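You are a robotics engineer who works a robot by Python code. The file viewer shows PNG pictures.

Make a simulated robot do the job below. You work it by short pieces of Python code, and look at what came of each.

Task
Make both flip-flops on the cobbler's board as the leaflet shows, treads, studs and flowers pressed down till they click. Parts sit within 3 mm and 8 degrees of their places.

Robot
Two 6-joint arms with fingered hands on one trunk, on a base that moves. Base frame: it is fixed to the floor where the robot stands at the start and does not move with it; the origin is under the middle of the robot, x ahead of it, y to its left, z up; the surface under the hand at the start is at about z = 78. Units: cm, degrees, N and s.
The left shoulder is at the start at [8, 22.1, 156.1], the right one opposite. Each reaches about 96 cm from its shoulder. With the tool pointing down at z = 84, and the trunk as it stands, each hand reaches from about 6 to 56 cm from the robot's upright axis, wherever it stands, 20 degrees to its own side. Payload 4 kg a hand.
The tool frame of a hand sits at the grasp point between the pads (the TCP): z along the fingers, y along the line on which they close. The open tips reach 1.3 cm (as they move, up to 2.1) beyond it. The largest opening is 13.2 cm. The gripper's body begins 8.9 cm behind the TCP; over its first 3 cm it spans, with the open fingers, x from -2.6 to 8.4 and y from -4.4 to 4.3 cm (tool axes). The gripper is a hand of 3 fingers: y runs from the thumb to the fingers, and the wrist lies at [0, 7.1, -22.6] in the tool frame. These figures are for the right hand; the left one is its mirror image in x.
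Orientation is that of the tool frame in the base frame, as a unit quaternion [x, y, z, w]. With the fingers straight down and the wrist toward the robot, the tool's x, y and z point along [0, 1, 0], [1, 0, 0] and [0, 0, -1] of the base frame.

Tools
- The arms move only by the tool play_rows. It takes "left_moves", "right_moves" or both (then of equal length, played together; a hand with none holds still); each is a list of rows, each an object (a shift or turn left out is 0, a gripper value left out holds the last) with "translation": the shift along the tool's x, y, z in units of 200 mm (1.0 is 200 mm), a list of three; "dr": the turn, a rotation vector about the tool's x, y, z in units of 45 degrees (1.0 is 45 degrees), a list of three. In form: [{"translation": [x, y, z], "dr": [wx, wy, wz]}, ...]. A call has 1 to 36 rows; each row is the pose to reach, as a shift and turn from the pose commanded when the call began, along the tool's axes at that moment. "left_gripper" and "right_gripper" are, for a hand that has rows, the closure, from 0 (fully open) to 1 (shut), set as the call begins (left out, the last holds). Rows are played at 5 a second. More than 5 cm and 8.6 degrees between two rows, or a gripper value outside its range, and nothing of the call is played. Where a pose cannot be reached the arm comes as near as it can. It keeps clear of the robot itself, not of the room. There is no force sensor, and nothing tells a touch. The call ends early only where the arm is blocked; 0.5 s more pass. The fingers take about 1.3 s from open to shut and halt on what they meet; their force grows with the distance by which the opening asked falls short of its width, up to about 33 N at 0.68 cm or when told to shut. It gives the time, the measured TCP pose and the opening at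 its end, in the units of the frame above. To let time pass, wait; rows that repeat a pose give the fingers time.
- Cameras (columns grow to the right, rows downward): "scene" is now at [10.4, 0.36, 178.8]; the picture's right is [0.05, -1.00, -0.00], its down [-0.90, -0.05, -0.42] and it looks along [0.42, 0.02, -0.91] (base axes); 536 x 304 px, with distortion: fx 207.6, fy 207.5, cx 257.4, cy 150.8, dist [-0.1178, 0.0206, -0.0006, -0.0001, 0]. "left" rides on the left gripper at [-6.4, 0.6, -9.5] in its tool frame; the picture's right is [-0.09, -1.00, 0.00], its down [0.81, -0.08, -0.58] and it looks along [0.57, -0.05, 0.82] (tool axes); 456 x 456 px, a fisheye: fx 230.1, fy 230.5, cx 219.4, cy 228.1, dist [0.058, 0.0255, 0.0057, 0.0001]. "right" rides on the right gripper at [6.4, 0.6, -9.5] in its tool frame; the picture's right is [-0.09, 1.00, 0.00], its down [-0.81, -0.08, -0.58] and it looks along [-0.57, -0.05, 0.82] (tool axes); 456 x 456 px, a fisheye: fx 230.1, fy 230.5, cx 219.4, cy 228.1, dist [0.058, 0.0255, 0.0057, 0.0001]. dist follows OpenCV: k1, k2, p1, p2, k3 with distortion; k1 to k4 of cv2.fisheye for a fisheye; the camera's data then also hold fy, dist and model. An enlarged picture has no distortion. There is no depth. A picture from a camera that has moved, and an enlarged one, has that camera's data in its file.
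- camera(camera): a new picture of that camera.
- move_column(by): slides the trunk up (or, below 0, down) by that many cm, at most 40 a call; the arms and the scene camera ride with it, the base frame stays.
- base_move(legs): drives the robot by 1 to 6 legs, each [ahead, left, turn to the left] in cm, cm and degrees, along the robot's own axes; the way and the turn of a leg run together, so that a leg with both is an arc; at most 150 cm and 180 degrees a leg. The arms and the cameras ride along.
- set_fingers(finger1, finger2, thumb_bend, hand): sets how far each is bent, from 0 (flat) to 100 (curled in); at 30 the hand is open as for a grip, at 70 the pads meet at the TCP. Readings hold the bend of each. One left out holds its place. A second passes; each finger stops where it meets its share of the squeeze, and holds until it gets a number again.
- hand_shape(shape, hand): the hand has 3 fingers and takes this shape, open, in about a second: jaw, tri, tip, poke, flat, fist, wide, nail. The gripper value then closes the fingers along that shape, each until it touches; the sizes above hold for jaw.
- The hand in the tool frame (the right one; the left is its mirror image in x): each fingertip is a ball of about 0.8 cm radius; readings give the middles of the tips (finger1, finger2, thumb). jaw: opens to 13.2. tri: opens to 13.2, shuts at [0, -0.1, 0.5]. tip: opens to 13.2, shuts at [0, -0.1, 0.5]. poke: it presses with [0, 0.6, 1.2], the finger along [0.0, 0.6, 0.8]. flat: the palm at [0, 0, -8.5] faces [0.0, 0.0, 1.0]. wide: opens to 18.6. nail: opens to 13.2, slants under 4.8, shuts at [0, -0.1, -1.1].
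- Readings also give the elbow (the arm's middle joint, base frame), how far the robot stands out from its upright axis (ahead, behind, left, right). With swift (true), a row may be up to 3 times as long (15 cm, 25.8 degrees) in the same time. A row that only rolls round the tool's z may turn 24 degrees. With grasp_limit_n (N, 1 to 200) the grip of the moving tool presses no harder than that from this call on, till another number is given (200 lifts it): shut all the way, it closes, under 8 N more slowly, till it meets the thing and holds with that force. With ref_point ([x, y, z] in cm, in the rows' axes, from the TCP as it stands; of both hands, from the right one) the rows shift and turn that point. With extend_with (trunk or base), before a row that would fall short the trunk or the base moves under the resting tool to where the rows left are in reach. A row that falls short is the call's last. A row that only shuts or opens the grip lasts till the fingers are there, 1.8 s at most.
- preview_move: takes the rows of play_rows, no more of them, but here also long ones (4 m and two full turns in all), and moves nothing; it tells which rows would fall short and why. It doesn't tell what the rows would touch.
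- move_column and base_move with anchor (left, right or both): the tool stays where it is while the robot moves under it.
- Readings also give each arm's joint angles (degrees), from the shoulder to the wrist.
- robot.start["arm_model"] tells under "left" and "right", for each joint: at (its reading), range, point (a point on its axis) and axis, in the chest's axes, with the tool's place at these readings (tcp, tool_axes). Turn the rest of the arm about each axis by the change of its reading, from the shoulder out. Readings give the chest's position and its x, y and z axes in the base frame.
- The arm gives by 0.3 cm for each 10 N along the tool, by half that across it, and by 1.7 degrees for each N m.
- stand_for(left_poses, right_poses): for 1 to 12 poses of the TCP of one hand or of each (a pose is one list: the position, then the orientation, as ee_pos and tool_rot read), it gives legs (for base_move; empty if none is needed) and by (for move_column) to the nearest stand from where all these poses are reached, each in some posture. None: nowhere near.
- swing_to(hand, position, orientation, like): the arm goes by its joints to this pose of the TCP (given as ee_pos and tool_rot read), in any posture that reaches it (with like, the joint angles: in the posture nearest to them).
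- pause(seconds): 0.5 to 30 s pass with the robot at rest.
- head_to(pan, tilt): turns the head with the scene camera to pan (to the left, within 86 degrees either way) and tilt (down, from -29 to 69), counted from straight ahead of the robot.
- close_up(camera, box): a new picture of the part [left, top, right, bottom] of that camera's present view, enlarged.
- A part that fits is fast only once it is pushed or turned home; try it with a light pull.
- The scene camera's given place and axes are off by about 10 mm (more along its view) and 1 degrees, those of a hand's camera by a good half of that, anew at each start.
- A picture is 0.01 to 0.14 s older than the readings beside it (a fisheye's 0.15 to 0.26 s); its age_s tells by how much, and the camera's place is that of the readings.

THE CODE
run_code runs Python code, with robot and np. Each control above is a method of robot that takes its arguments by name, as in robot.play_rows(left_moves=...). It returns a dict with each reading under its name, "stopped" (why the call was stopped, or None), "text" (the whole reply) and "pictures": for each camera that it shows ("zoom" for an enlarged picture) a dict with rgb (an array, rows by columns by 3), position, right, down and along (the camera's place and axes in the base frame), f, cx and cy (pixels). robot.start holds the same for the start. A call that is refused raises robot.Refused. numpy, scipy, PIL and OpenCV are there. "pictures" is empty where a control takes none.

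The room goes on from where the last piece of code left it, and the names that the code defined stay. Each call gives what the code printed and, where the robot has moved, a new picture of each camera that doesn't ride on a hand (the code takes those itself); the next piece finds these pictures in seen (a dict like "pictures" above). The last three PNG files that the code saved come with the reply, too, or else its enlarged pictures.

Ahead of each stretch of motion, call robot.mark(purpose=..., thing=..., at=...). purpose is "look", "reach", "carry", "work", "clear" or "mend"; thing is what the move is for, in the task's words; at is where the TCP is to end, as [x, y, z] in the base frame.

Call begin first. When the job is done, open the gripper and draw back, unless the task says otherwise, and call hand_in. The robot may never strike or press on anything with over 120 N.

Request:
begin()

```text
The code runs in /workdir/runs/start0.
time: 0.0
left_ee_pos: [72.86, 22.08, 102.9]
left_tool_rot: [0.685, 0.685, 0.175, 0.175]
left_opening: 13.17
left_shape: jaw
left_bend: [30.0, 30.0, 30.0]
left_fingertips: [[-1.17, 7.4, 0.57], [1.2, 7.41, 0.56], [-0.01, -7.48, 0.49]]
left_joint angles: [0.0, 36.7, 0.0, 56.7, 0.0, -104.5, 0.0]
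left_elbow: [33.25, 22.04, 128.3]
right_ee_pos: [63.56, -24.84, 98.35]
right_tool_rot: [0.707, 0.707, -0.001, -0.001]
right_opening: 13.22
right_shape: jaw
right_bend: [30.0, 30.0, 30.0]
right_fingertips: [[1.28, 7.44, 0.49], [-1.16, 7.35, 0.5], [0.03, -7.54, 0.4]]
right_joint angles: [2.5, 46.6, 0.0, 29.6, -1.8, -116.1, -2.7]
right_elbow: [38.15, -23.32, 132.97]
trunk travel left (down, up): [-81.3, 2.7]
robot x, y, heading: [-0.15, -0.14, -0.4]
stands out: [80.7, 29.0, 29.2, 29.6]
chest position: [0.53, 0.02, 156.12]
chest axes: [[1.0, 0.0, -0.0038], [0.0, 1.0, 0.0001], [0.0038, -0.0001, 1.0]]
head pan, tilt: [3.1, 64.7]
at 0 s; pictures: scene
```

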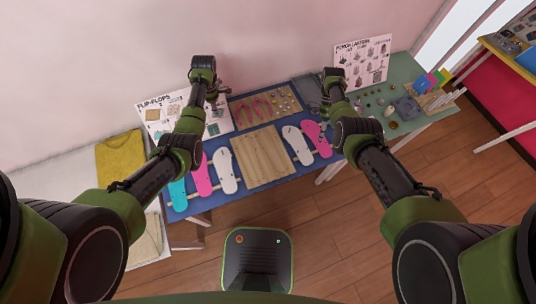

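```python
from PIL import Image
import cv2, json
def save(p,name):
    Image.fromarray(np.asarray(p['rgb']).astype(np.uint8)).save(name)
def zoom(cam,box,name):
    r=robot.close_up(camera=cam,box=box)
    p=r['pictures']['zoom']; save(p,name); return p
print(robot.start.keys())
print(robot.start['arm_model'])
z1=zoom('scene',[130,70,350,220],'z1.png')
print({k:(v if k!='rgb' else v.shape) for k,v in z1.items()})
pl=robot.camera(camera='left')['pictures']['left']; save(pl,'l.png')
pr=robot.camera(camera='right')['pictures']['right']; save(pr,'r.png')
print({k:(v if k!='rgb' else v.shape) for k,v in pl.items()})
```

```text
dict_keys(['stopped', 'text', 'time', 'left_ee_pos', 'left_tool_rot', 'left_opening', 'left_shape', 'left_bend', 'left_fingertips', 'left_joint angles', 'left_elbow', 'right_ee_pos', 'right_tool_rot', 'right_opening', 'right_shape', 'right_bend', 'right_fingertips', 'right_joint angles', 'right_elbow', 'trunk travel left (down, up)', 'robot x, y, heading', 'stands out', 'chest position', 'chest axes', 'head pan, tilt', 'pictures', 'arm_model'])
{'left': {'at': [0.0, 36.65, 0.0, 56.69, 0.0, -104.54, -0.01], 'range': [[-107.0, 107.0], [-66.0, 124.0], [0.0, 0.0], [2.0, 147.0], [-164.0, 164.0], [-115.0, 115.0], [-172.0, 172.0]], 'point': [[7.37, 22.1, 10.4], [7.41, 22.1, 0.04], [14.16, 22.09, -8.96], [32.95, 22.09, -27.68], [44.1, 22.09, -30.79], [67.32, 22.09, -29.35], [65.98, 22.09, -36.22]], 'axis': [[-0.0038, 0.0001, 1.0], [0.0, -1.0, 0.0001], [0.0, 0.0, 0.0], [0.0, -1.0, 0.0001], [-0.9981, 0.0, -0.062], [0.0, -1.0, 0.0], [0.1906, 0.0, 0.9817]], 'slides': [False, False, False, False, False, False, False], 'tcp': [72.08, 22.09, -52.51], 'tool_axes': [[0.0001, 1.0, 0.0], [0.8745, -0.0001, 0.485], [0.485, -0.0001, -0.8745]]}, 'right': {'at': [2.53, 46.61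, 0.0, 29.63, -1.8, -116.07, -2.73], 'range': [[-107.0, 107.0], [-66.0, 124.0], [0.0, 0.0], [2.0, 147.0], [-164.0, 164.0], [-115.0, 115.0], [-172.0, 172.0]], 'point': [[7.37, -22.07, 10.41], [7.41, -22.07, 0.04], [15.61, -22.43, -7.65], [37.33, -23.39, -22.84], [47.07, -23.82, -29.1], [69.66, -24.81, -34.54], [65.19, -24.81, -39.93]], 'axis': [[0.0038, -0.0001, -1.0], [-0.0441, -0.999, -0.0001], [0.0, 0.0, 0.0], [-0.0441, -0.999, -0.0001], [0.9713, -0.0428, -0.2342], [-0.0367, -0.9989, 0.0305], [-0.6381, -0.0001, -0.77]], 'slides': [False, False, False, False, False, False, False], 'tcp': [62.73, -24.82, -57.15], 'tool_axes': [[0.0, 1.0, -0.0001], [1.0, 0.0, 0.0061], [0.0061, -0.0001, -1.0]]}}
{'position': array([ 10.4 ,   0.36, 178.8 ]), 'right': array([ 5.430e-02, -9.985e-01, -3.000e-04]), 'down': array([-0.9047, -0.049 , -0.4232]), 'along': array([ 0.4225,  0.0232, -0.9061]), 'f': 397.9, 'cx': 305.5, 'cy': 165.1, 'age_s': 0.093, 'rgb': (306, 536, 3)}
{'position': array([ 68.93,  15.77, 111.51]), 'right': array([-0.8742, -0.0927, -0.4767]), 'down': array([-0.3418,  0.815 ,  0.4679]), 'along': array([ 0.3451,  0.5719, -0.7442]), 'f': 230.1, 'cx': 219.4, 'cy': 228.1, 'fy': 230.5, 'dist': array([0.058 , 0.0255, 0.0057, 0.0001]), 'model': 'fisheye', 'age_s': 0.154, 'rgb': (456, 456, 3)}
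at 0 s; pictures: z1.png, l.png, r.png
```

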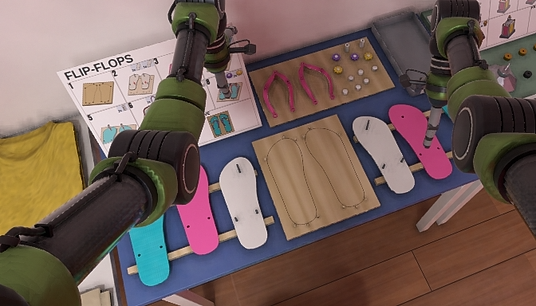

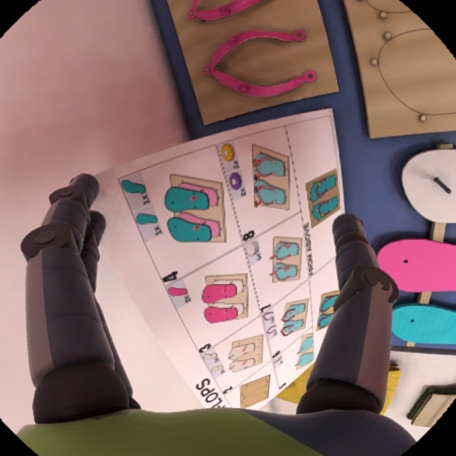

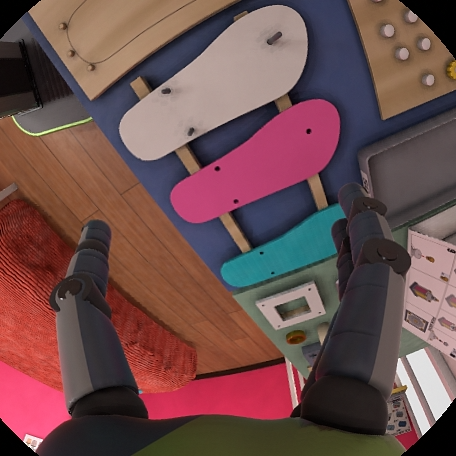

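```python
def zr(cam,box,name,k=0):
    r=robot.close_up(camera=cam,box=box)
    p=r['pictures']['zoom']
    im=np.rot90(np.asarray(p['rgb']).astype(np.uint8),k)
    im=cv2.resize(np.ascontiguousarray(im),None,fx=2,fy=2,interpolation=cv2.INTER_CUBIC)
    Image.fromarray(im).save(name); return p
a=zr('left',[100,100,380,430],'a.png',-1)
b=zr('left',[110,130,260,280],'b.png',-1)
c=zr('left',[220,120,350,250],'c.png',-1)
```

```text
at 0 s; pictures: a.png, b.png, c.png
```

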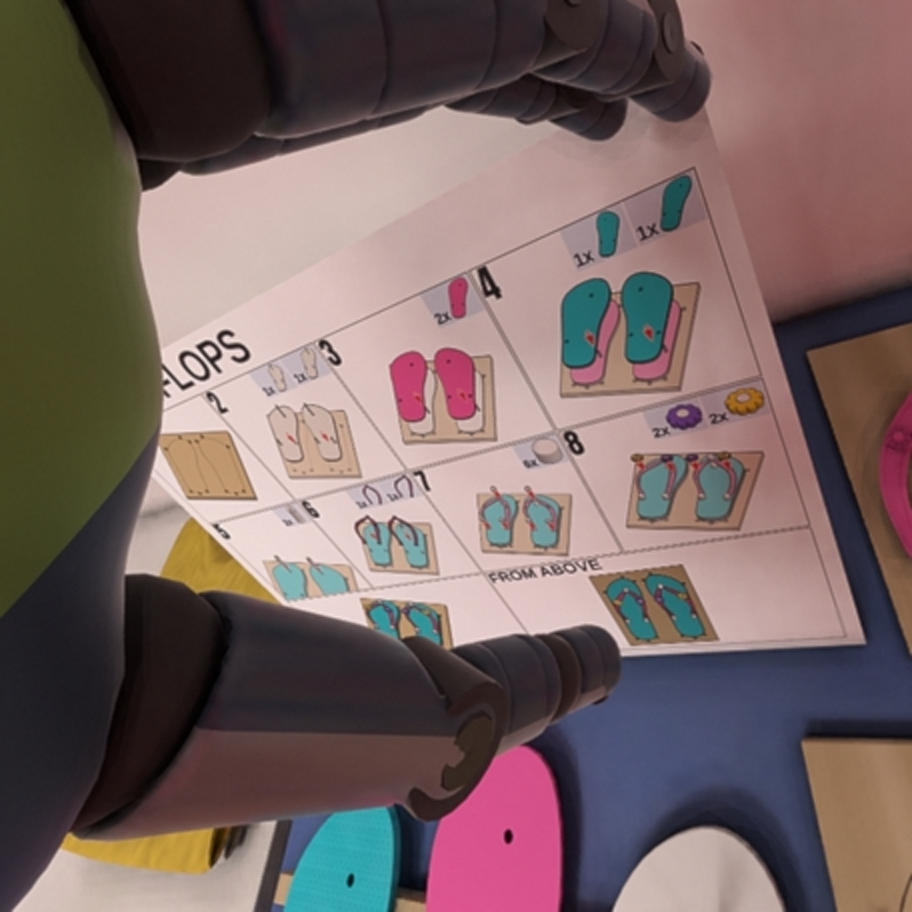

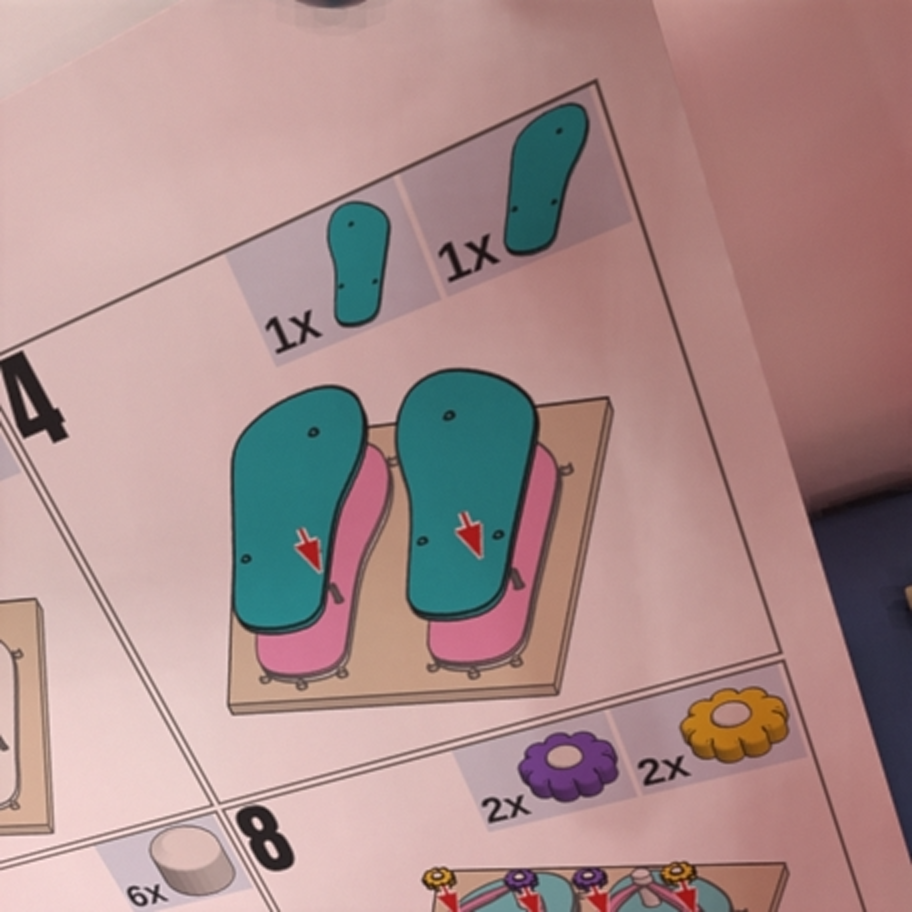

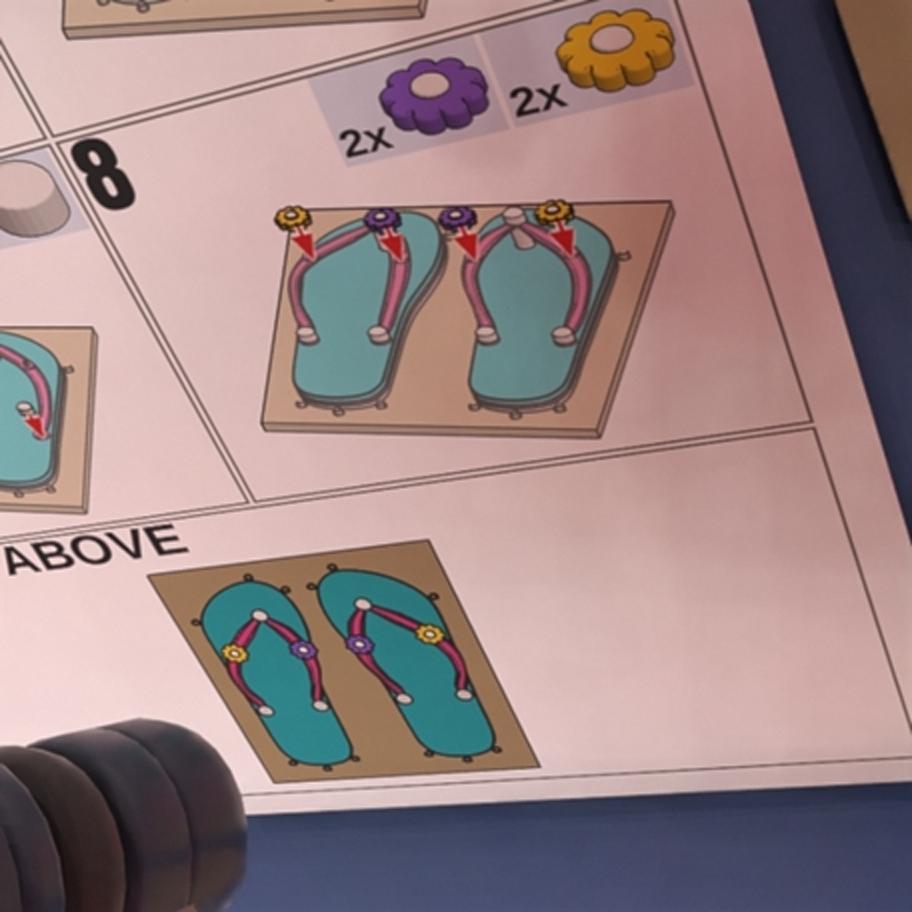

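```python
a=zr('left',[235,225,315,305],'a.png',-1)
b=zr('left',[245,295,325,375],'b.png',-1)
c=zr('left',[185,310,275,400],'c.png',-1)
```

```text
at 0 s; pictures: a.png, b.png, c.png
```

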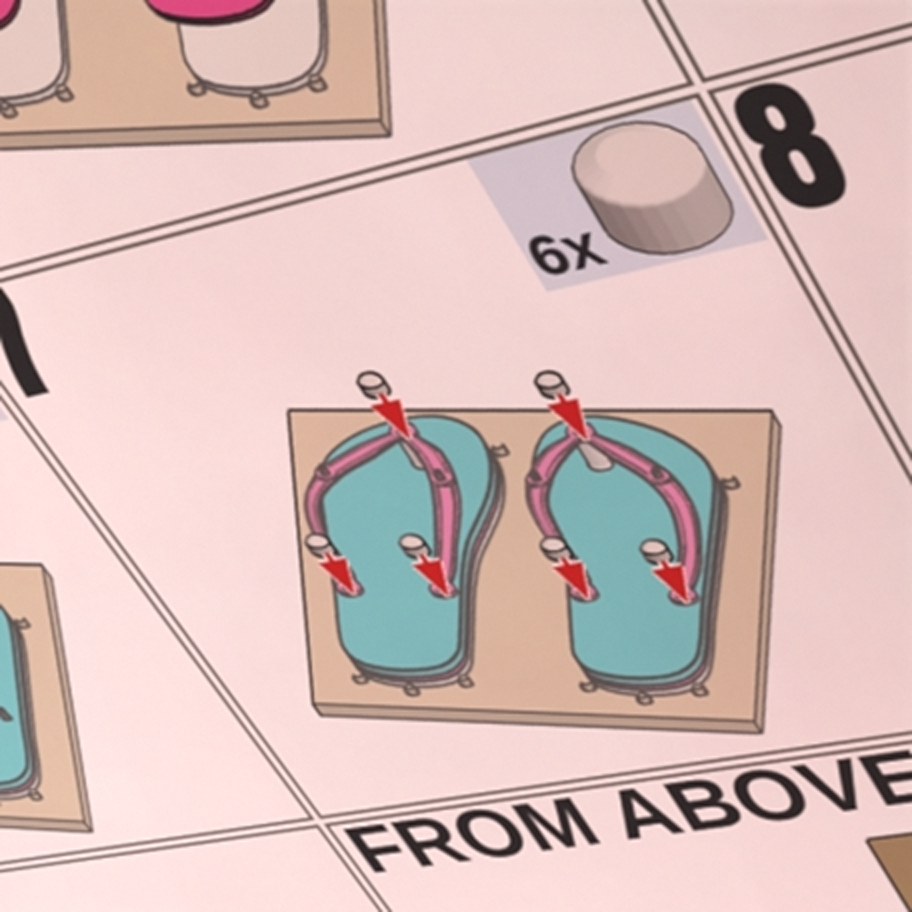

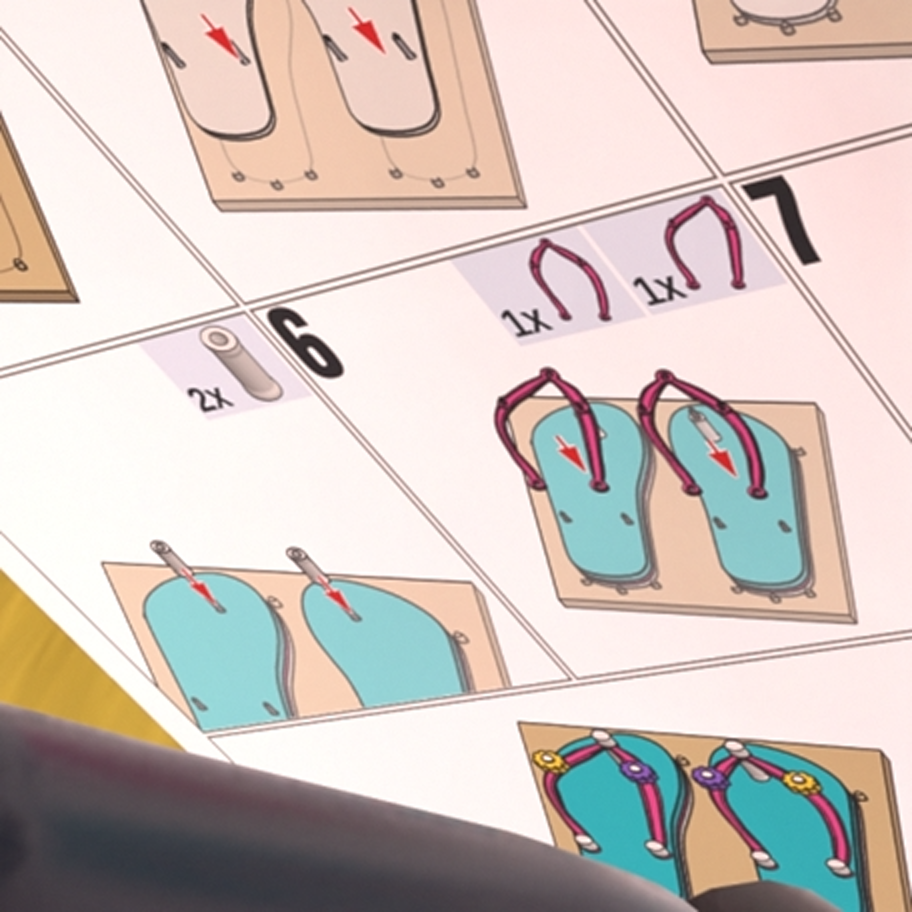

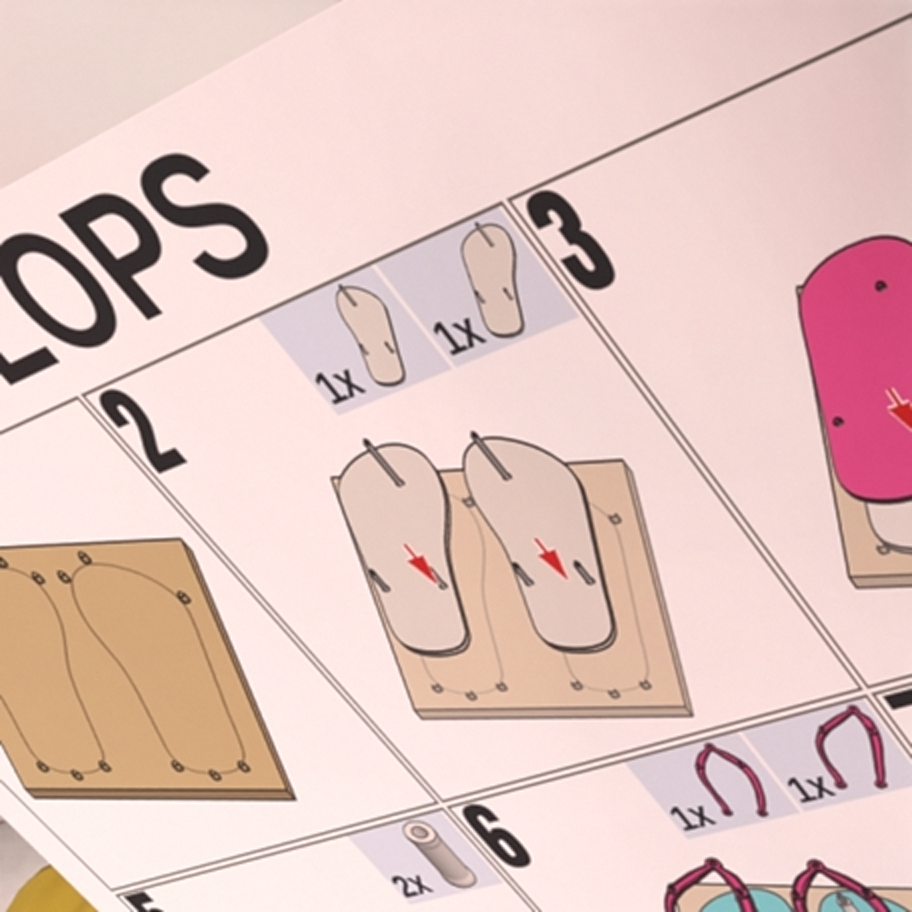

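```python
a=zr('scene',[130,85,240,150],'a.png',0)
b=zr('scene',[220,78,310,130],'b.png',0)
c=zr('scene',[215,115,345,195],'c.png',0)
```

```text
at 0 s; pictures: a.png, b.png, c.png
```

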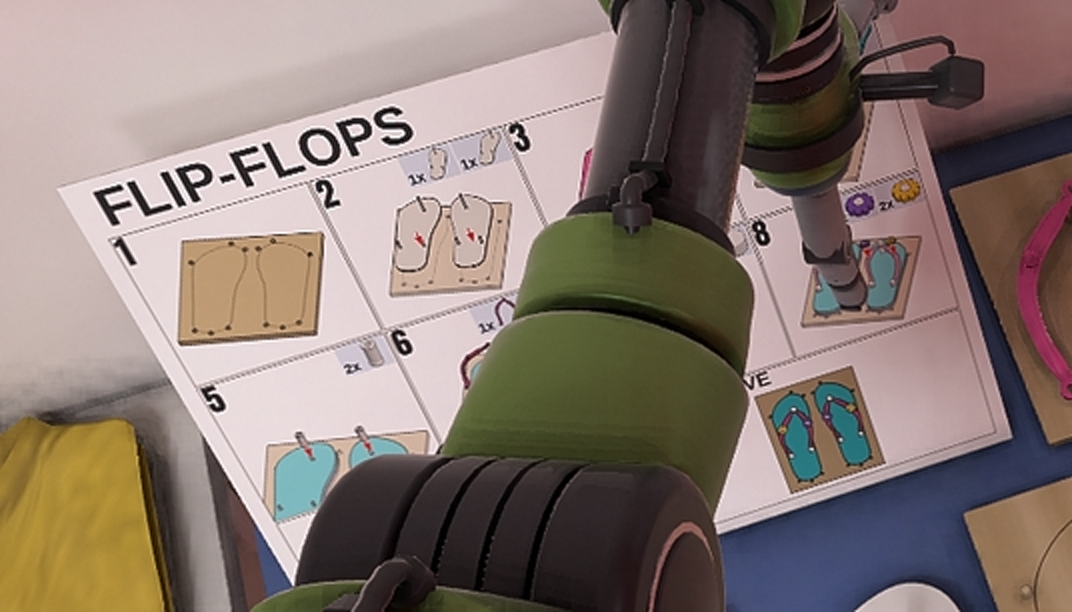

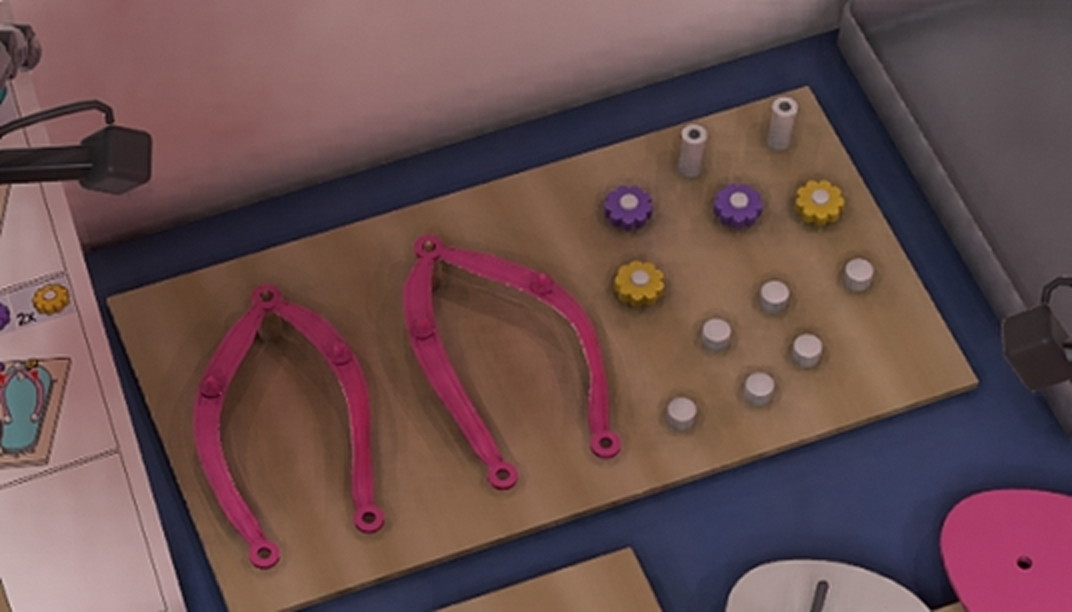

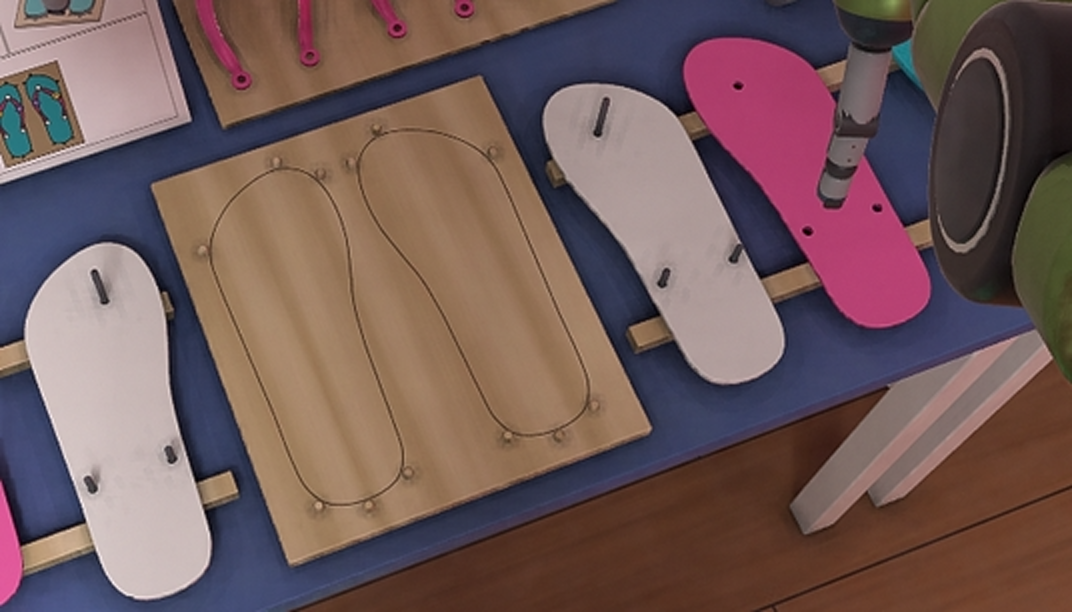

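```python
from scipy.spatial.transform import Rotation as Rot
import pickle
def camR(p): return np.array([p['right'],p['down'],p['along']]).T   # cam->base
def proj(p,X):
    X=np.asarray(X,float); c=(X-p['position'])@camR(p)
    fy=p.get('fy',p['f'])
    if p.get('model')=='fisheye':
        r=np.hypot(c[...,0],c[...,1]); th=np.arctan2(r,c[...,2]); k=p['dist']
        td=th*(1+k[0]*th**2+k[1]*th**4+k[2]*th**6+k[3]*th**8); s=td/np.maximum(r,1e-9)
        return np.stack([p['f']*c[...,0]*s+p['cx'],fy*c[...,1]*s+p['cy']],-1)
    x=c[...,0]/c[...,2]; y=c[...,1]/c[...,2]
    if 'dist' in p:
        k=p['dist']; r2=x*x+y*y; d=1+k[0]*r2+k[1]*r2*r2+k[4]*r2**3
        x,y=x*d+2*k[2]*x*y+k[3]*(r2+2*x*x), y*d+k[2]*(r2+2*y*y)+2*k[3]*x*y
    return np.stack([p['f']*x+p['cx'],fy*y+p['cy']],-1)
def ray(p,uv):
    uv=np.asarray(uv,float); fy=p.get('fy',p['f'])
    x=(uv[...,0]-p['cx'])/p['f']; y=(uv[...,1]-p['cy'])/fy
    if p.get('model')=='fisheye':
        td=np.hypot(x,y); th=td.copy(); k=p['dist']
        for i in range(20):
            th=th-(th*(1+k[0]*th**2+k[1]*th**4+k[2]*th**6+k[3]*th**8)-td)/(1+3*k[0]*th**2+5*k[1]*th**4+7*k[2]*th**6+9*k[3]*th**8)
        s=np.sin(th)/np.maximum(td,1e-9); d=np.stack([x*s,y*s,np.cos(th)],-1)
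    else:
        if 'dist' in p:
            k=p['dist']; x0,y0=x,y
            for i in range(30):
                r2=x*x+y*y; dd=1+k[0]*r2+k[1]*r2*r2+k[4]*r2**3
                x,y=(x0-2*k[2]*x*y-k[3]*(r2+2*x*x))/dd,(y0-k[2]*(r2+2*y*y)-2*k[3]*x*y)/dd
        d=np.stack([x,y,np.ones_like(x)],-1)
    d=d@camR(p).T
    return d/np.linalg.norm(d,axis=-1,keepdims=True)
def hit(p,uv,z):
    d=ray(p,uv); t=(z-p['position'][2])/d[...,2]
    return p['position']+d*t[...,None]
def tri(obs):
    A=np.zeros((3,3)); b=np.zeros(3)
    for p,uv in obs:
        d=ray(p,uv); M=np.eye(3)-np.outer(d,d); A+=M; b+=M@p['position']
    X=np.linalg.solve(A,b)
    return X,[float(np.linalg.norm(np.cross(X-p['position'],ray(p,uv)))) for p,uv in obs]
def info(p): return {k:(np.round(v,4).tolist() if k not in('rgb','model') else (v.shape if k=='rgb' else v)) for k,v in p.items()}
print(info(c))
zz=robot.close_up(camera='right',box=[110,0,330,220])['pictures']['zoom']; print(info(zz)); print(info(pr))
S0=robot.camera(camera='scene')['pictures']['scene']; print(info(S0))
pts={'bFL':(152,186),'bFR':(482,76),'bNR':(651,430),'bNL':(290,565),'Rtoe':(598,133),'RsL':(662,285),'RsR':(734,260),'Ltoe':(105,301),'LsL':(94,491),'LsR':(171,461),'pinkToe':(738,86),'pinkL':(807,231),'pinkR':(877,208),'edge1':(300,609),'edge2':(1040,326)}
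for k,v in pts.items(): print(k,hit(c,np.array(v)/2-.25,79).round(2))
print(tri([(c,np.array([738,86])/2-.25),(pr,[309,131])]))
print(tri([(c,np.array([807,231])/2-.25),(pr,[217,168.5])]))
print(tri([(c,np.array([877,208])/2-.25),(pr,[236,201])]))
print(tri([(c,np.array([651,430])/2-.25),(pr,[91,99])]))
print(tri([(c,np.array([152,186])/2-.25),(pl,[369,137])]))
a=zr('right',[110,0,330,220],'a.png',0)
b=zr('right',[170,170,370,300],'b.png',0)
c2=zr('right',[360,0,456,120],'c.png',0)
```

```text
{'position': [10.4, 0.36, 178.8], 'right': [0.0543, -0.9985, -0.0003], 'down': [-0.9047, -0.049, -0.4232], 'along': [0.4225, 0.0232, -0.9061], 'f': 773.9, 'cx': 180.1, 'cy': 136.5, 'age_s': 0.093, 'rgb': (306, 536, 3)}
{'position': [64.17, -18.47, 108.06], 'right': [0.9957, -0.0927, -0.0013], 'down': [-0.0751, -0.8147, 0.575], 'along': [-0.0544, -0.5724, -0.8181], 'f': 327.8, 'cx': 226.4, 'cy': 467.3, 'age_s': 0.254, 'rgb': (456, 456, 3)}
{'position': [64.17, -18.47, 108.06], 'right': [0.9957, -0.0927, -0.0013], 'down': [-0.0751, -0.8147, 0.575], 'along': [-0.0544, -0.5724, -0.8181], 'f': 230.1, 'cx': 219.4, 'cy': 228.1, 'fy': 230.5, 'dist': [0.058, 0.0255, 0.0057, 0.0001], 'model': 'fisheye', 'age_s': 0.254, 'rgb': (456, 456, 3)}
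{'position': [10.4, 0.36, 178.8], 'right': [0.0543, -0.9985, -0.0003], 'down': [-0.9047, -0.049, -0.4232], 'along': [0.4225, 0.0232, -0.9061], 'f': 207.6, 'cx': 257.4, 'cy': 150.8, 'fy': 207.5, 'dist': [-0.1178, 0.0206, -0.0006, -0.0001, 0.0], 'model': 'radial', 'age_s': 0.093, 'rgb': (304, 536, 3)}
bFL [63.16 18.53 79.  ]
bFR [73.9  -5.36 79.  ]
bNR [ 46.28 -17.42  79.  ]
bNL [35.67  6.39 79.  ]
Rtoe [ 69.4  -14.07  79.  ]
RsL [ 57.19 -18.47  79.  ]
RsR [ 59.44 -23.66  79.  ]
Ltoe [53.82 20.82 79.  ]
LsL [39.96 19.83 79.  ]
LsR [42.33 14.92 79.  ]
pinkToe [ 74.06 -24.65  79.  ]
pinkL [ 62.05 -29.02  79.  ]
pinkR [ 64.2  -34.22  79.  ]
edge1 [32.83  5.53 79.  ]
edge2 [ 55.46 -44.81  79.  ]
(array([ 76.43888304, -25.58698771,  75.2719858 ]), [6.245628170737889e-05, 6.245628169749568e-05])
(array([ 62.74409336, -29.51255843,  77.73009203]), [0.11313709332733973, 0.11313709332733372])
(array([ 65.02871523, -34.85604679,  77.6507159 ]), [0.16969240876183042, 0.16969240876181996])
(array([ 46.95753398, -17.64165757,  77.1808871 ]), [0.10034002420731485, 0.10034002420731299])
(array([64.5242607 , 18.97282026, 76.41817409]), [0.02702938226655556, 0.027029382266560063])
at 0 s; pictures: a.png, b.png, c.png
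```

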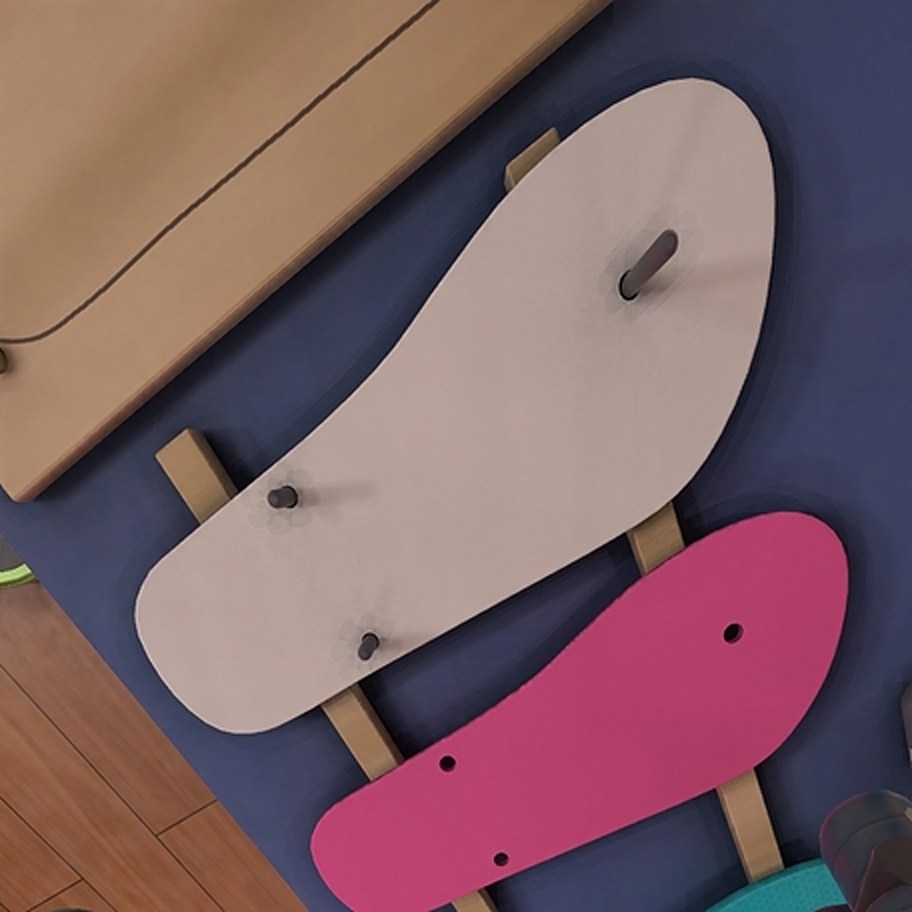

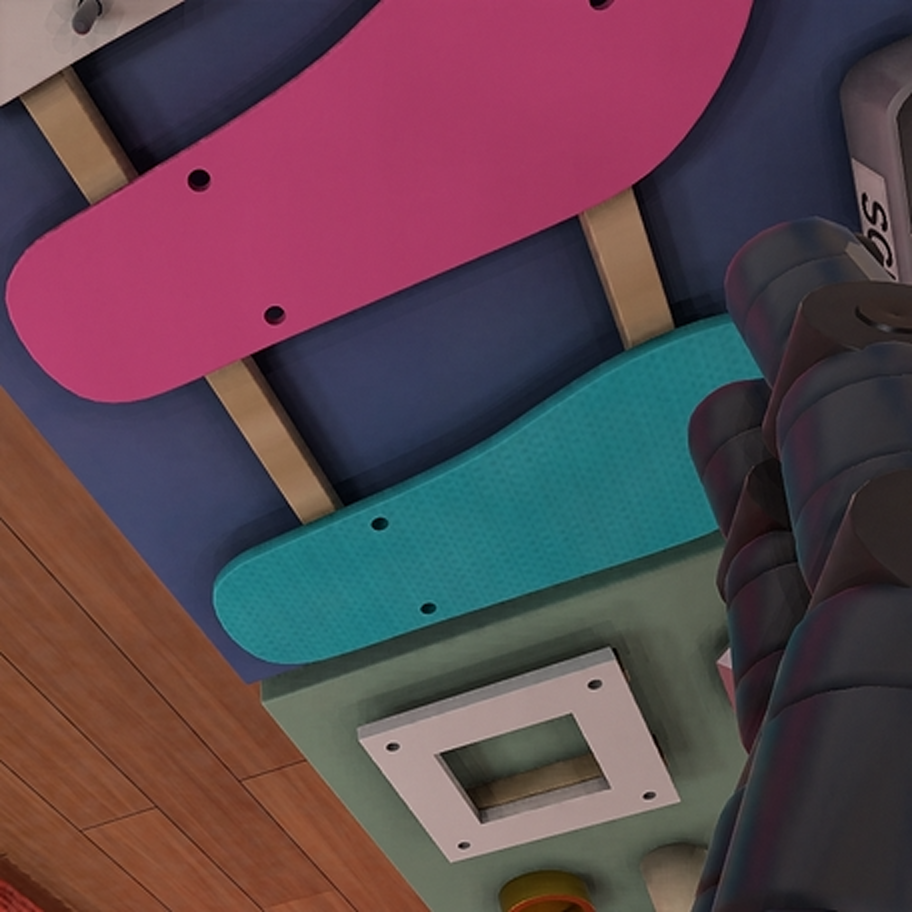

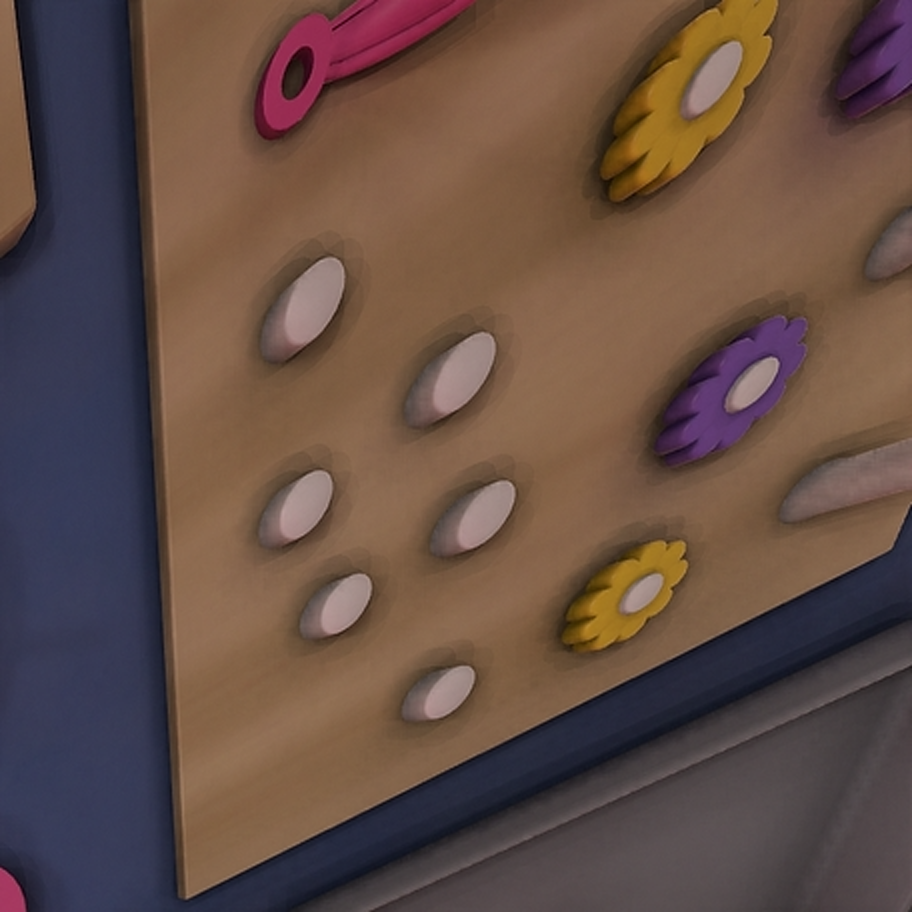

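```python
import time
TH=np.radians(23.7)
U=np.array([np.cos(TH),np.sin(TH),0]); V=np.array([-np.sin(TH),np.cos(TH),0]); Z=np.array([0,0,1.])
RT=np.array([U,V,Z]).T
def T2B(p): return np.asarray(p,float)@RT.T
def B2T(p): return np.asarray(p,float)@RT
def cu(cam,box): return robot.close_up(camera=cam,box=[float(x) for x in box])['pictures']['zoom']
def ortho(ps,z,u0,u1,v0,v1,s,grid=5):
    us=np.arange(u1,u0,-1/s); vs=np.arange(v1,v0,-1/s)
    UU,VV=np.meshgrid(us,vs,indexing='ij')
    X=T2B(np.stack([UU,VV,np.full_like(UU,z)],-1))
    out=np.zeros(UU.shape+(3,),np.uint8)
    for p in ps:
        uv=proj(p,X).astype(np.float32); im=np.asarray(p['rgb']).astype(np.uint8)
        ok=(uv[...,0]>1)&(uv[...,1]>1)&(uv[...,0]<im.shape[1]-2)&(uv[...,1]<im.shape[0]-2)&(((X-p['position'])@p['along'])>0)
        w=cv2.remap(im,uv[...,0],uv[...,1],cv2.INTER_CUBIC); out[ok]=w[ok]
    if grid:
        for u in np.arange(np.ceil(u0/grid)*grid,u1,grid):
            y=int(round((u1-u)*s)); cv2.line(out,(0,y),(10,y),(255,255,0),1); cv2.putText(out,'%g'%u,(12,y+4),0,0.4,(255,255,0),1)
        for v in np.arange(np.ceil(v0/grid)*grid,v1,grid):
            x=int(round((v1-v)*s)); cv2.line(out,(x,0),(x,10),(255,255,0),1); cv2.putText(out,'%g'%v,(x-10,22),0,0.4,(255,255,0),1)
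        for u in np.arange(np.ceil(u0/grid)*grid,u1,grid):
            for v in np.arange(np.ceil(v0/grid)*grid,v1,grid):
                cv2.circle(out,(int(round((v1-v)*s)),int(round((u1-u)*s))),1,(0,255,0),-1)
    return out
tiles0=[cu('scene',[x,y,x+90,y+51]) for x in (140,215,290) for y in (70,110,150,185)]
Image.fromarray(ortho([S0]+tiles0,77.5,25,100,-80,35,12)).save('a.png')
a=zr('scene',[170,180,350,304],'b.png')
print(B2T(hit(S0,[257,228],0)),hit(S0,[257,228],25),hit(S0,[221,260],25),hit(S0,[294,260],25))
```

```text
[22.3851073  -8.22563679  0.        ] [21.9293932   1.31113102 25.        ] [-0.71890369 24.46156082 25.        ] [  1.95591563 -24.86049236  25.        ]
at 0 s; pictures: a.png, b.png
```

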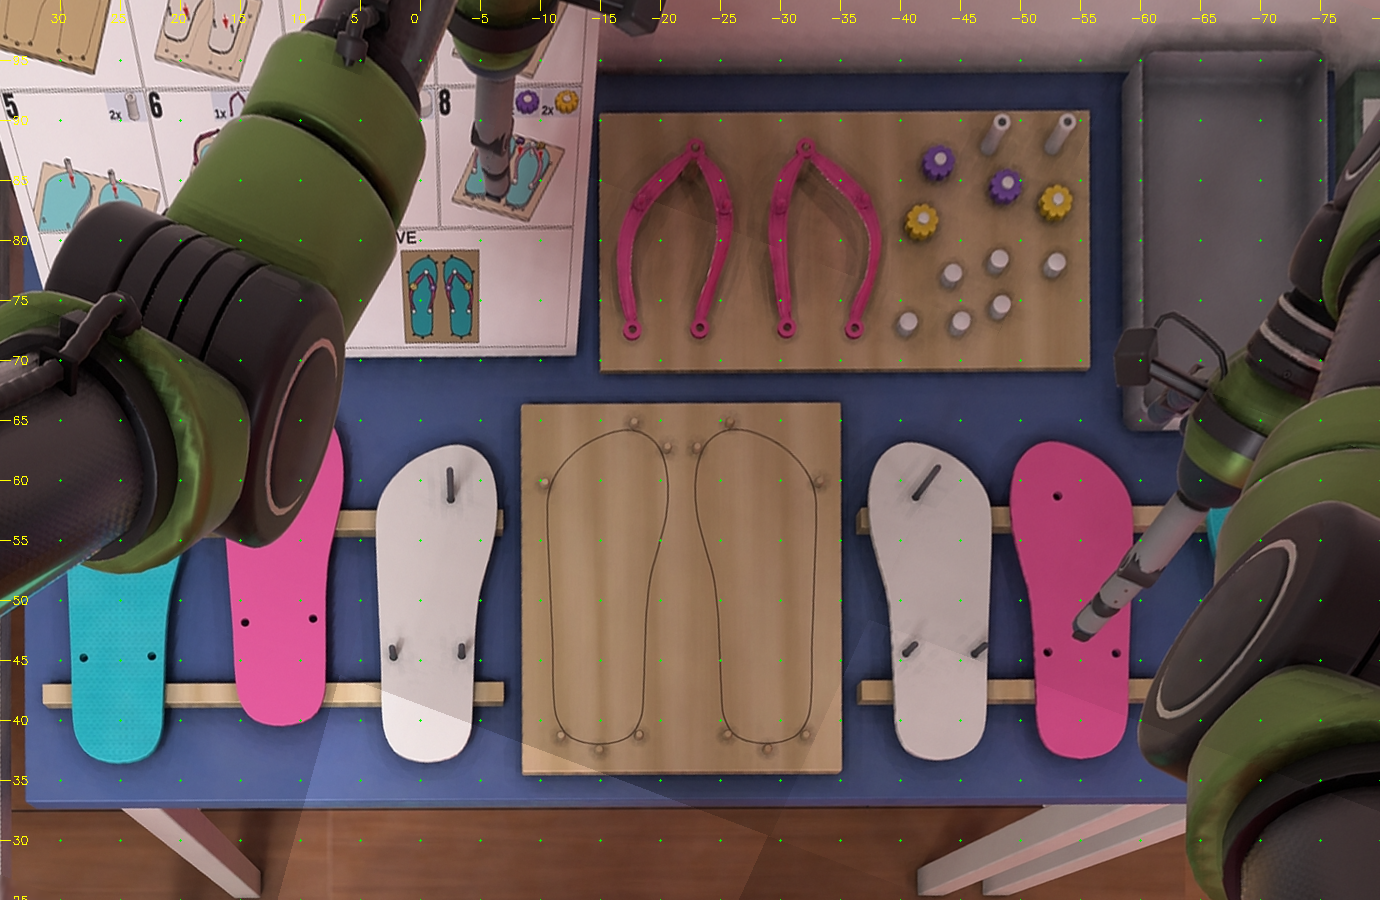

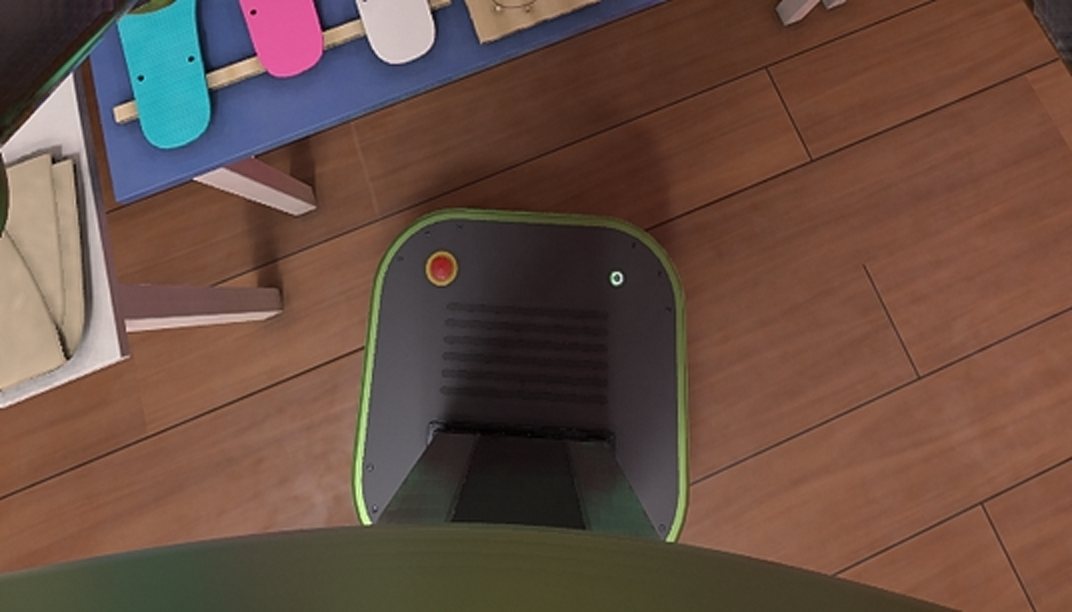

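```python
from scipy.optimize import least_squares
AM=robot.start['arm_model']
def fk(h,q,full=False):
    m=AM[h]; R=np.eye(3); t=np.zeros(3); pts=[]
    for i in range(7):
        a=np.array(m['axis'][i],float); p=np.array(m['point'][i],float)
        pts.append(R@p+t)
        if np.linalg.norm(a)<.5: continue
        Ri=Rot.from_rotvec(a/np.linalg.norm(a)*np.radians(q[i]-m['at'][i])).as_matrix()
        t=R@(p-Ri@p)+t; R=R@Ri
    P=R@np.array(m['tcp'])+t; A=R@np.array(m['tool_axes']).T
    return (P,A,pts) if full else (P,A)
IDX=[0,1,3,4,5,6]
def ik(h,P,A,q0):
    m=AM[h]; lo=np.array(m['range'])[IDX,0]; hi=np.array(m['range'])[IDX,1]
    def f(x):
        q=np.zeros(7); q[IDX]=x; p,a=fk(h,q)
        return np.r_[p-P,Rot.from_matrix(a@A.T).as_rotvec()*30]
    x0=np.clip(np.array(q0,float)[IDX],lo+.1,hi-.1)
    r=least_squares(f,x0,bounds=(lo,hi)); q=np.zeros(7); q[IDX]=r.x
    return q,np.linalg.norm(r.fun)
def Rdown(yaw):  # tool y at this yaw (deg) from +x, z down
    a=np.radians(yaw); y=np.array([np.cos(a),np.sin(a),0]); z=np.array([0,0,-1.]); return np.array([np.cross(y,z),y,z]).T
def test(h,ur,vr,zc,pt,yaw):
    P=np.array([pt[0]-ur-0.5,pt[1]-vr,pt[2]-zc]); s=1 if h=='right' else -1
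    best=None
    for j6 in (-120,-60,0,60,120):
        q,e=ik(h,P,Rdown(yaw),[0,30,0,60,0,-70,j6])
        if best is None or e<best[1]-1e-3: best=(q,e)
    return best[0][IDX].round(0),round(best[1],1)
for zc in (140,130,120):
  for ur in (16,):
    print('zc',zc,'ur',ur)
    for yaw in (90,-90,180,135):
        for nm,pt in dict(tread=(49,-68,78),sole=(49,-43,78),board=(49,-29,79),boardhi=(49,-29,90),Lboard=(45,-12,80),strap=(80,-33,80),sleeve=(88,-52,80)).items():
            print(yaw,nm,*test('right',ur,-22,zc,pt,yaw))
```

```text
zc 140 ur 16
90 tread [  34.  -12.  105.  -34.  -71. -119.] 0.0
90 sole [ -18.  -18.  110.  -39. -103.  -77.] 0.0
90 board [ -40.   -9.  102.  -33. -115.  -59.] 1.8
90 boardhi [ -35.  -14.  121.  -36. -115.  -71.] 7.7
90 Lboard [ -60.    7.   82.  -21. -115.  -37.] 6.2
90 strap [-18.  38.  41. -38. -93. -69.] 0.0
90 sleeve [  1.  53.  12. 137.  69. 106.] 1.8
-90 tread [  50.    1.   89.   28. -115.   48.] 3.3
-90 sole [  14.  -19.  111.   39. -100.   81.] 0.0
-90 board [-18. -18. 112.  38. -81. 106.] 0.0
-90 boardhi [-18. -16. 129.  38. -96. 118.] 0.0
-90 Lboard [-50.  -9. 105.  27. -66. 136.] 0.0
-90 strap [ -4.  31.  53.  40. -83.  89.] 0.0
-90 sleeve [  13.   54.   12. -140.   77. -116.] 3.0
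180 tread [ 53. -13. 105.  33. -70. 122.] 0.0
180 sole [  -5.  -31.  118.   -6.  -48. -172.] 0.5
180 board [ -40.  -23.  115.  -28.  -63. -134.] 0.0
180 boardhi [ -40.  -21.  132.  -25.  -80. -142.] 0.0
180 Lboard [ -67.   -5.  102.  -37.  -81. -112.] 0.0
180 strap [ -13.   19.   71.  -10.  -52. -164.] 0.0
180 sleeve [  8.  34.  48.   8. -42. 168.] 0.0
135 tread [  40.  -16.  108.   -6.  -52. -172.] 1.4
135 sole [ -17.  -26.  116.  -37.  -72. -112.] 0.0
135 board [-45. -15. 109. -40. -93. -93.] 0.0
135 boardhi [ -45.  -13.  126.  -42. -108. -105.] 0.0
135 Lboard [ -67.    3.   93.  -39. -108.  -77.] 0.0
135 strap [ -17.   25.   62.  -37.  -71. -110.] 0.0
135 sleeve [   3.   39.   40.  -33.  -52. -123.] 0.0
zc 130 ur 16
90 tread [  34.  -11.  121.  -32.  -86. -129.] 0.0
90 sole [ -18.  -17.  126.  -42. -115.  -89.] 0.3
90 board [ -36.  -14.  119.  -35. -115.  -70.] 7.2
90 boardhi [ -32.  -17.  136.  -39. -115.  -82.] 12.8
90 Lboard [ -57.   -0.  102.  -25. -115.  -45.] 12.8
90 strap [ -18.   35.   63.  -40. -108.  -81.] 0.0
90 sleeve [  1.  47.  42. -40. -88. -90.] 0.0
-90 tread [  46.   -5.  107.   31. -115.   58.] 9.3
-90 sole [  13.  -18.  126.   43. -113.   92.] 0.0
-90 board [-18. -17. 127.  38. -95. 117.] 0.0
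-90 boardhi [ -18.   -8.  140.   41. -112.  131.] 0.0
-90 Lboard [-50.  -6. 120.  25. -82. 144.] 0.0
-90 strap [  -4.   30.   72. -140.   96.  -79.] 0.0
-90 sleeve [ 13.  53.  29.  39. -93.  75.] 0.0
180 tread [ 53. -11. 121.  31. -84. 131.] 0.0
180 sole [  -7.  -31.  135.   -6.  -64. -172.] 0.9
180 board [ -40.  -21.  131.  -25.  -78. -142.] 0.0
180 boardhi [ -40.  -13.  144.  -25.  -98. -151.] 0.0
180 Lboard [ -67.   -3.  116.  -36.  -94. -122.] 0.0
180 strap [ -13.   20.   87.   -9.  -68. -167.] 0.0
180 sleeve [  8.  32.  68.   6. -60. 171.] 0.0
135 tread [  39.  -15.  124.   -7.  -69. -172.] 2.0
135 sole [ -17.  -26.  132.  -35.  -86. -122.] 0.0
135 board [ -45.  -13.  125.  -42. -106. -104.] 0.0
135 boardhi [ -43.   -9.  138.  -45. -115. -118.] 2.4
135 Lboard [ -65.    3.  107.  -42. -115.  -88.] 2.6
135 strap [ -17.   25.   79.  -35.  -84. -120.] 0.0
135 sleeve [   3.   35.   63.  -28.  -68. -134.] 0.0
zc 120 ur 16
90 tread [  34.   -4.  133.  -33. -101. -139.] 0.0
90 sole [ -12.  -18.  140.  -44. -115. -102.] 5.2
90 board [ -32.  -17.  134.  -38. -115.  -81.] 12.3
90 boardhi [ -29.  -17.  147.  -43. -115.  -92.] 17.9
90 Lboard [ -55.   -5.  118.  -28. -115.  -53.] 18.5
90 strap [ -18.   37.   73.  -44. -115.  -92.] 2.0
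90 sleeve [   1.   47.   58.  -41. -101. -100.] 0.0
-90 tread [  44.   -9.  123.   34. -115.   67.] 14.8
-90 sole [   9.  -18.  140.   45. -115.  105.] 4.1
-90 board [ -18.   -9.  139.   41. -110.  129.] 0.0
-90 boardhi [ -19.   -2.  147.   45. -115.  141.] 5.0
-90 Lboard [-50.   1. 130.  25. -98. 151.] 0.0
-90 strap [  -4.   33.   83.   42. -107.  110.] 0.0
-90 sleeve [  13.   51.   50.   41. -107.   87.] 0.0
180 tread [  53.   -5.  133.   31. -100.  140.] 0.0
180 sole [  -8.  -24.  147.   -7.  -84. -172.] 1.9
180 board [ -40.  -14.  143.  -24.  -96. -150.] 0.0
180 boardhi [ -40.    3.  147.  -28. -115. -160.] 3.2
180 Lboard [ -66.    4.  127.  -38. -108. -133.] 0.0
180 strap [ -13.   25.   97.   -8.  -83. -169.] 0.0
180 sleeve [  8.  35.  79.   6. -75. 172.] 0.2
135 tread [  39.   -9.  137.   -7.  -87. -172.] 2.7
135 sole [ -17.  -20.  146.  -35. -102. -133.] 0.0
135 board [ -44.   -9.  137.  -45. -115. -117.] 1.9
135 boardhi [ -42.   -5.  147.  -49. -115. -129.] 8.0
135 Lboard [ -63.    3.  119.  -46. -115.  -99.] 7.9
135 strap [ -17.   29.   89.  -35.  -96. -129.] 0.0
135 sleeve [   3.   38.   75.  -26.  -82. -141.] 0.0
at 0 s; pictures: none, as the robot has not moved
```

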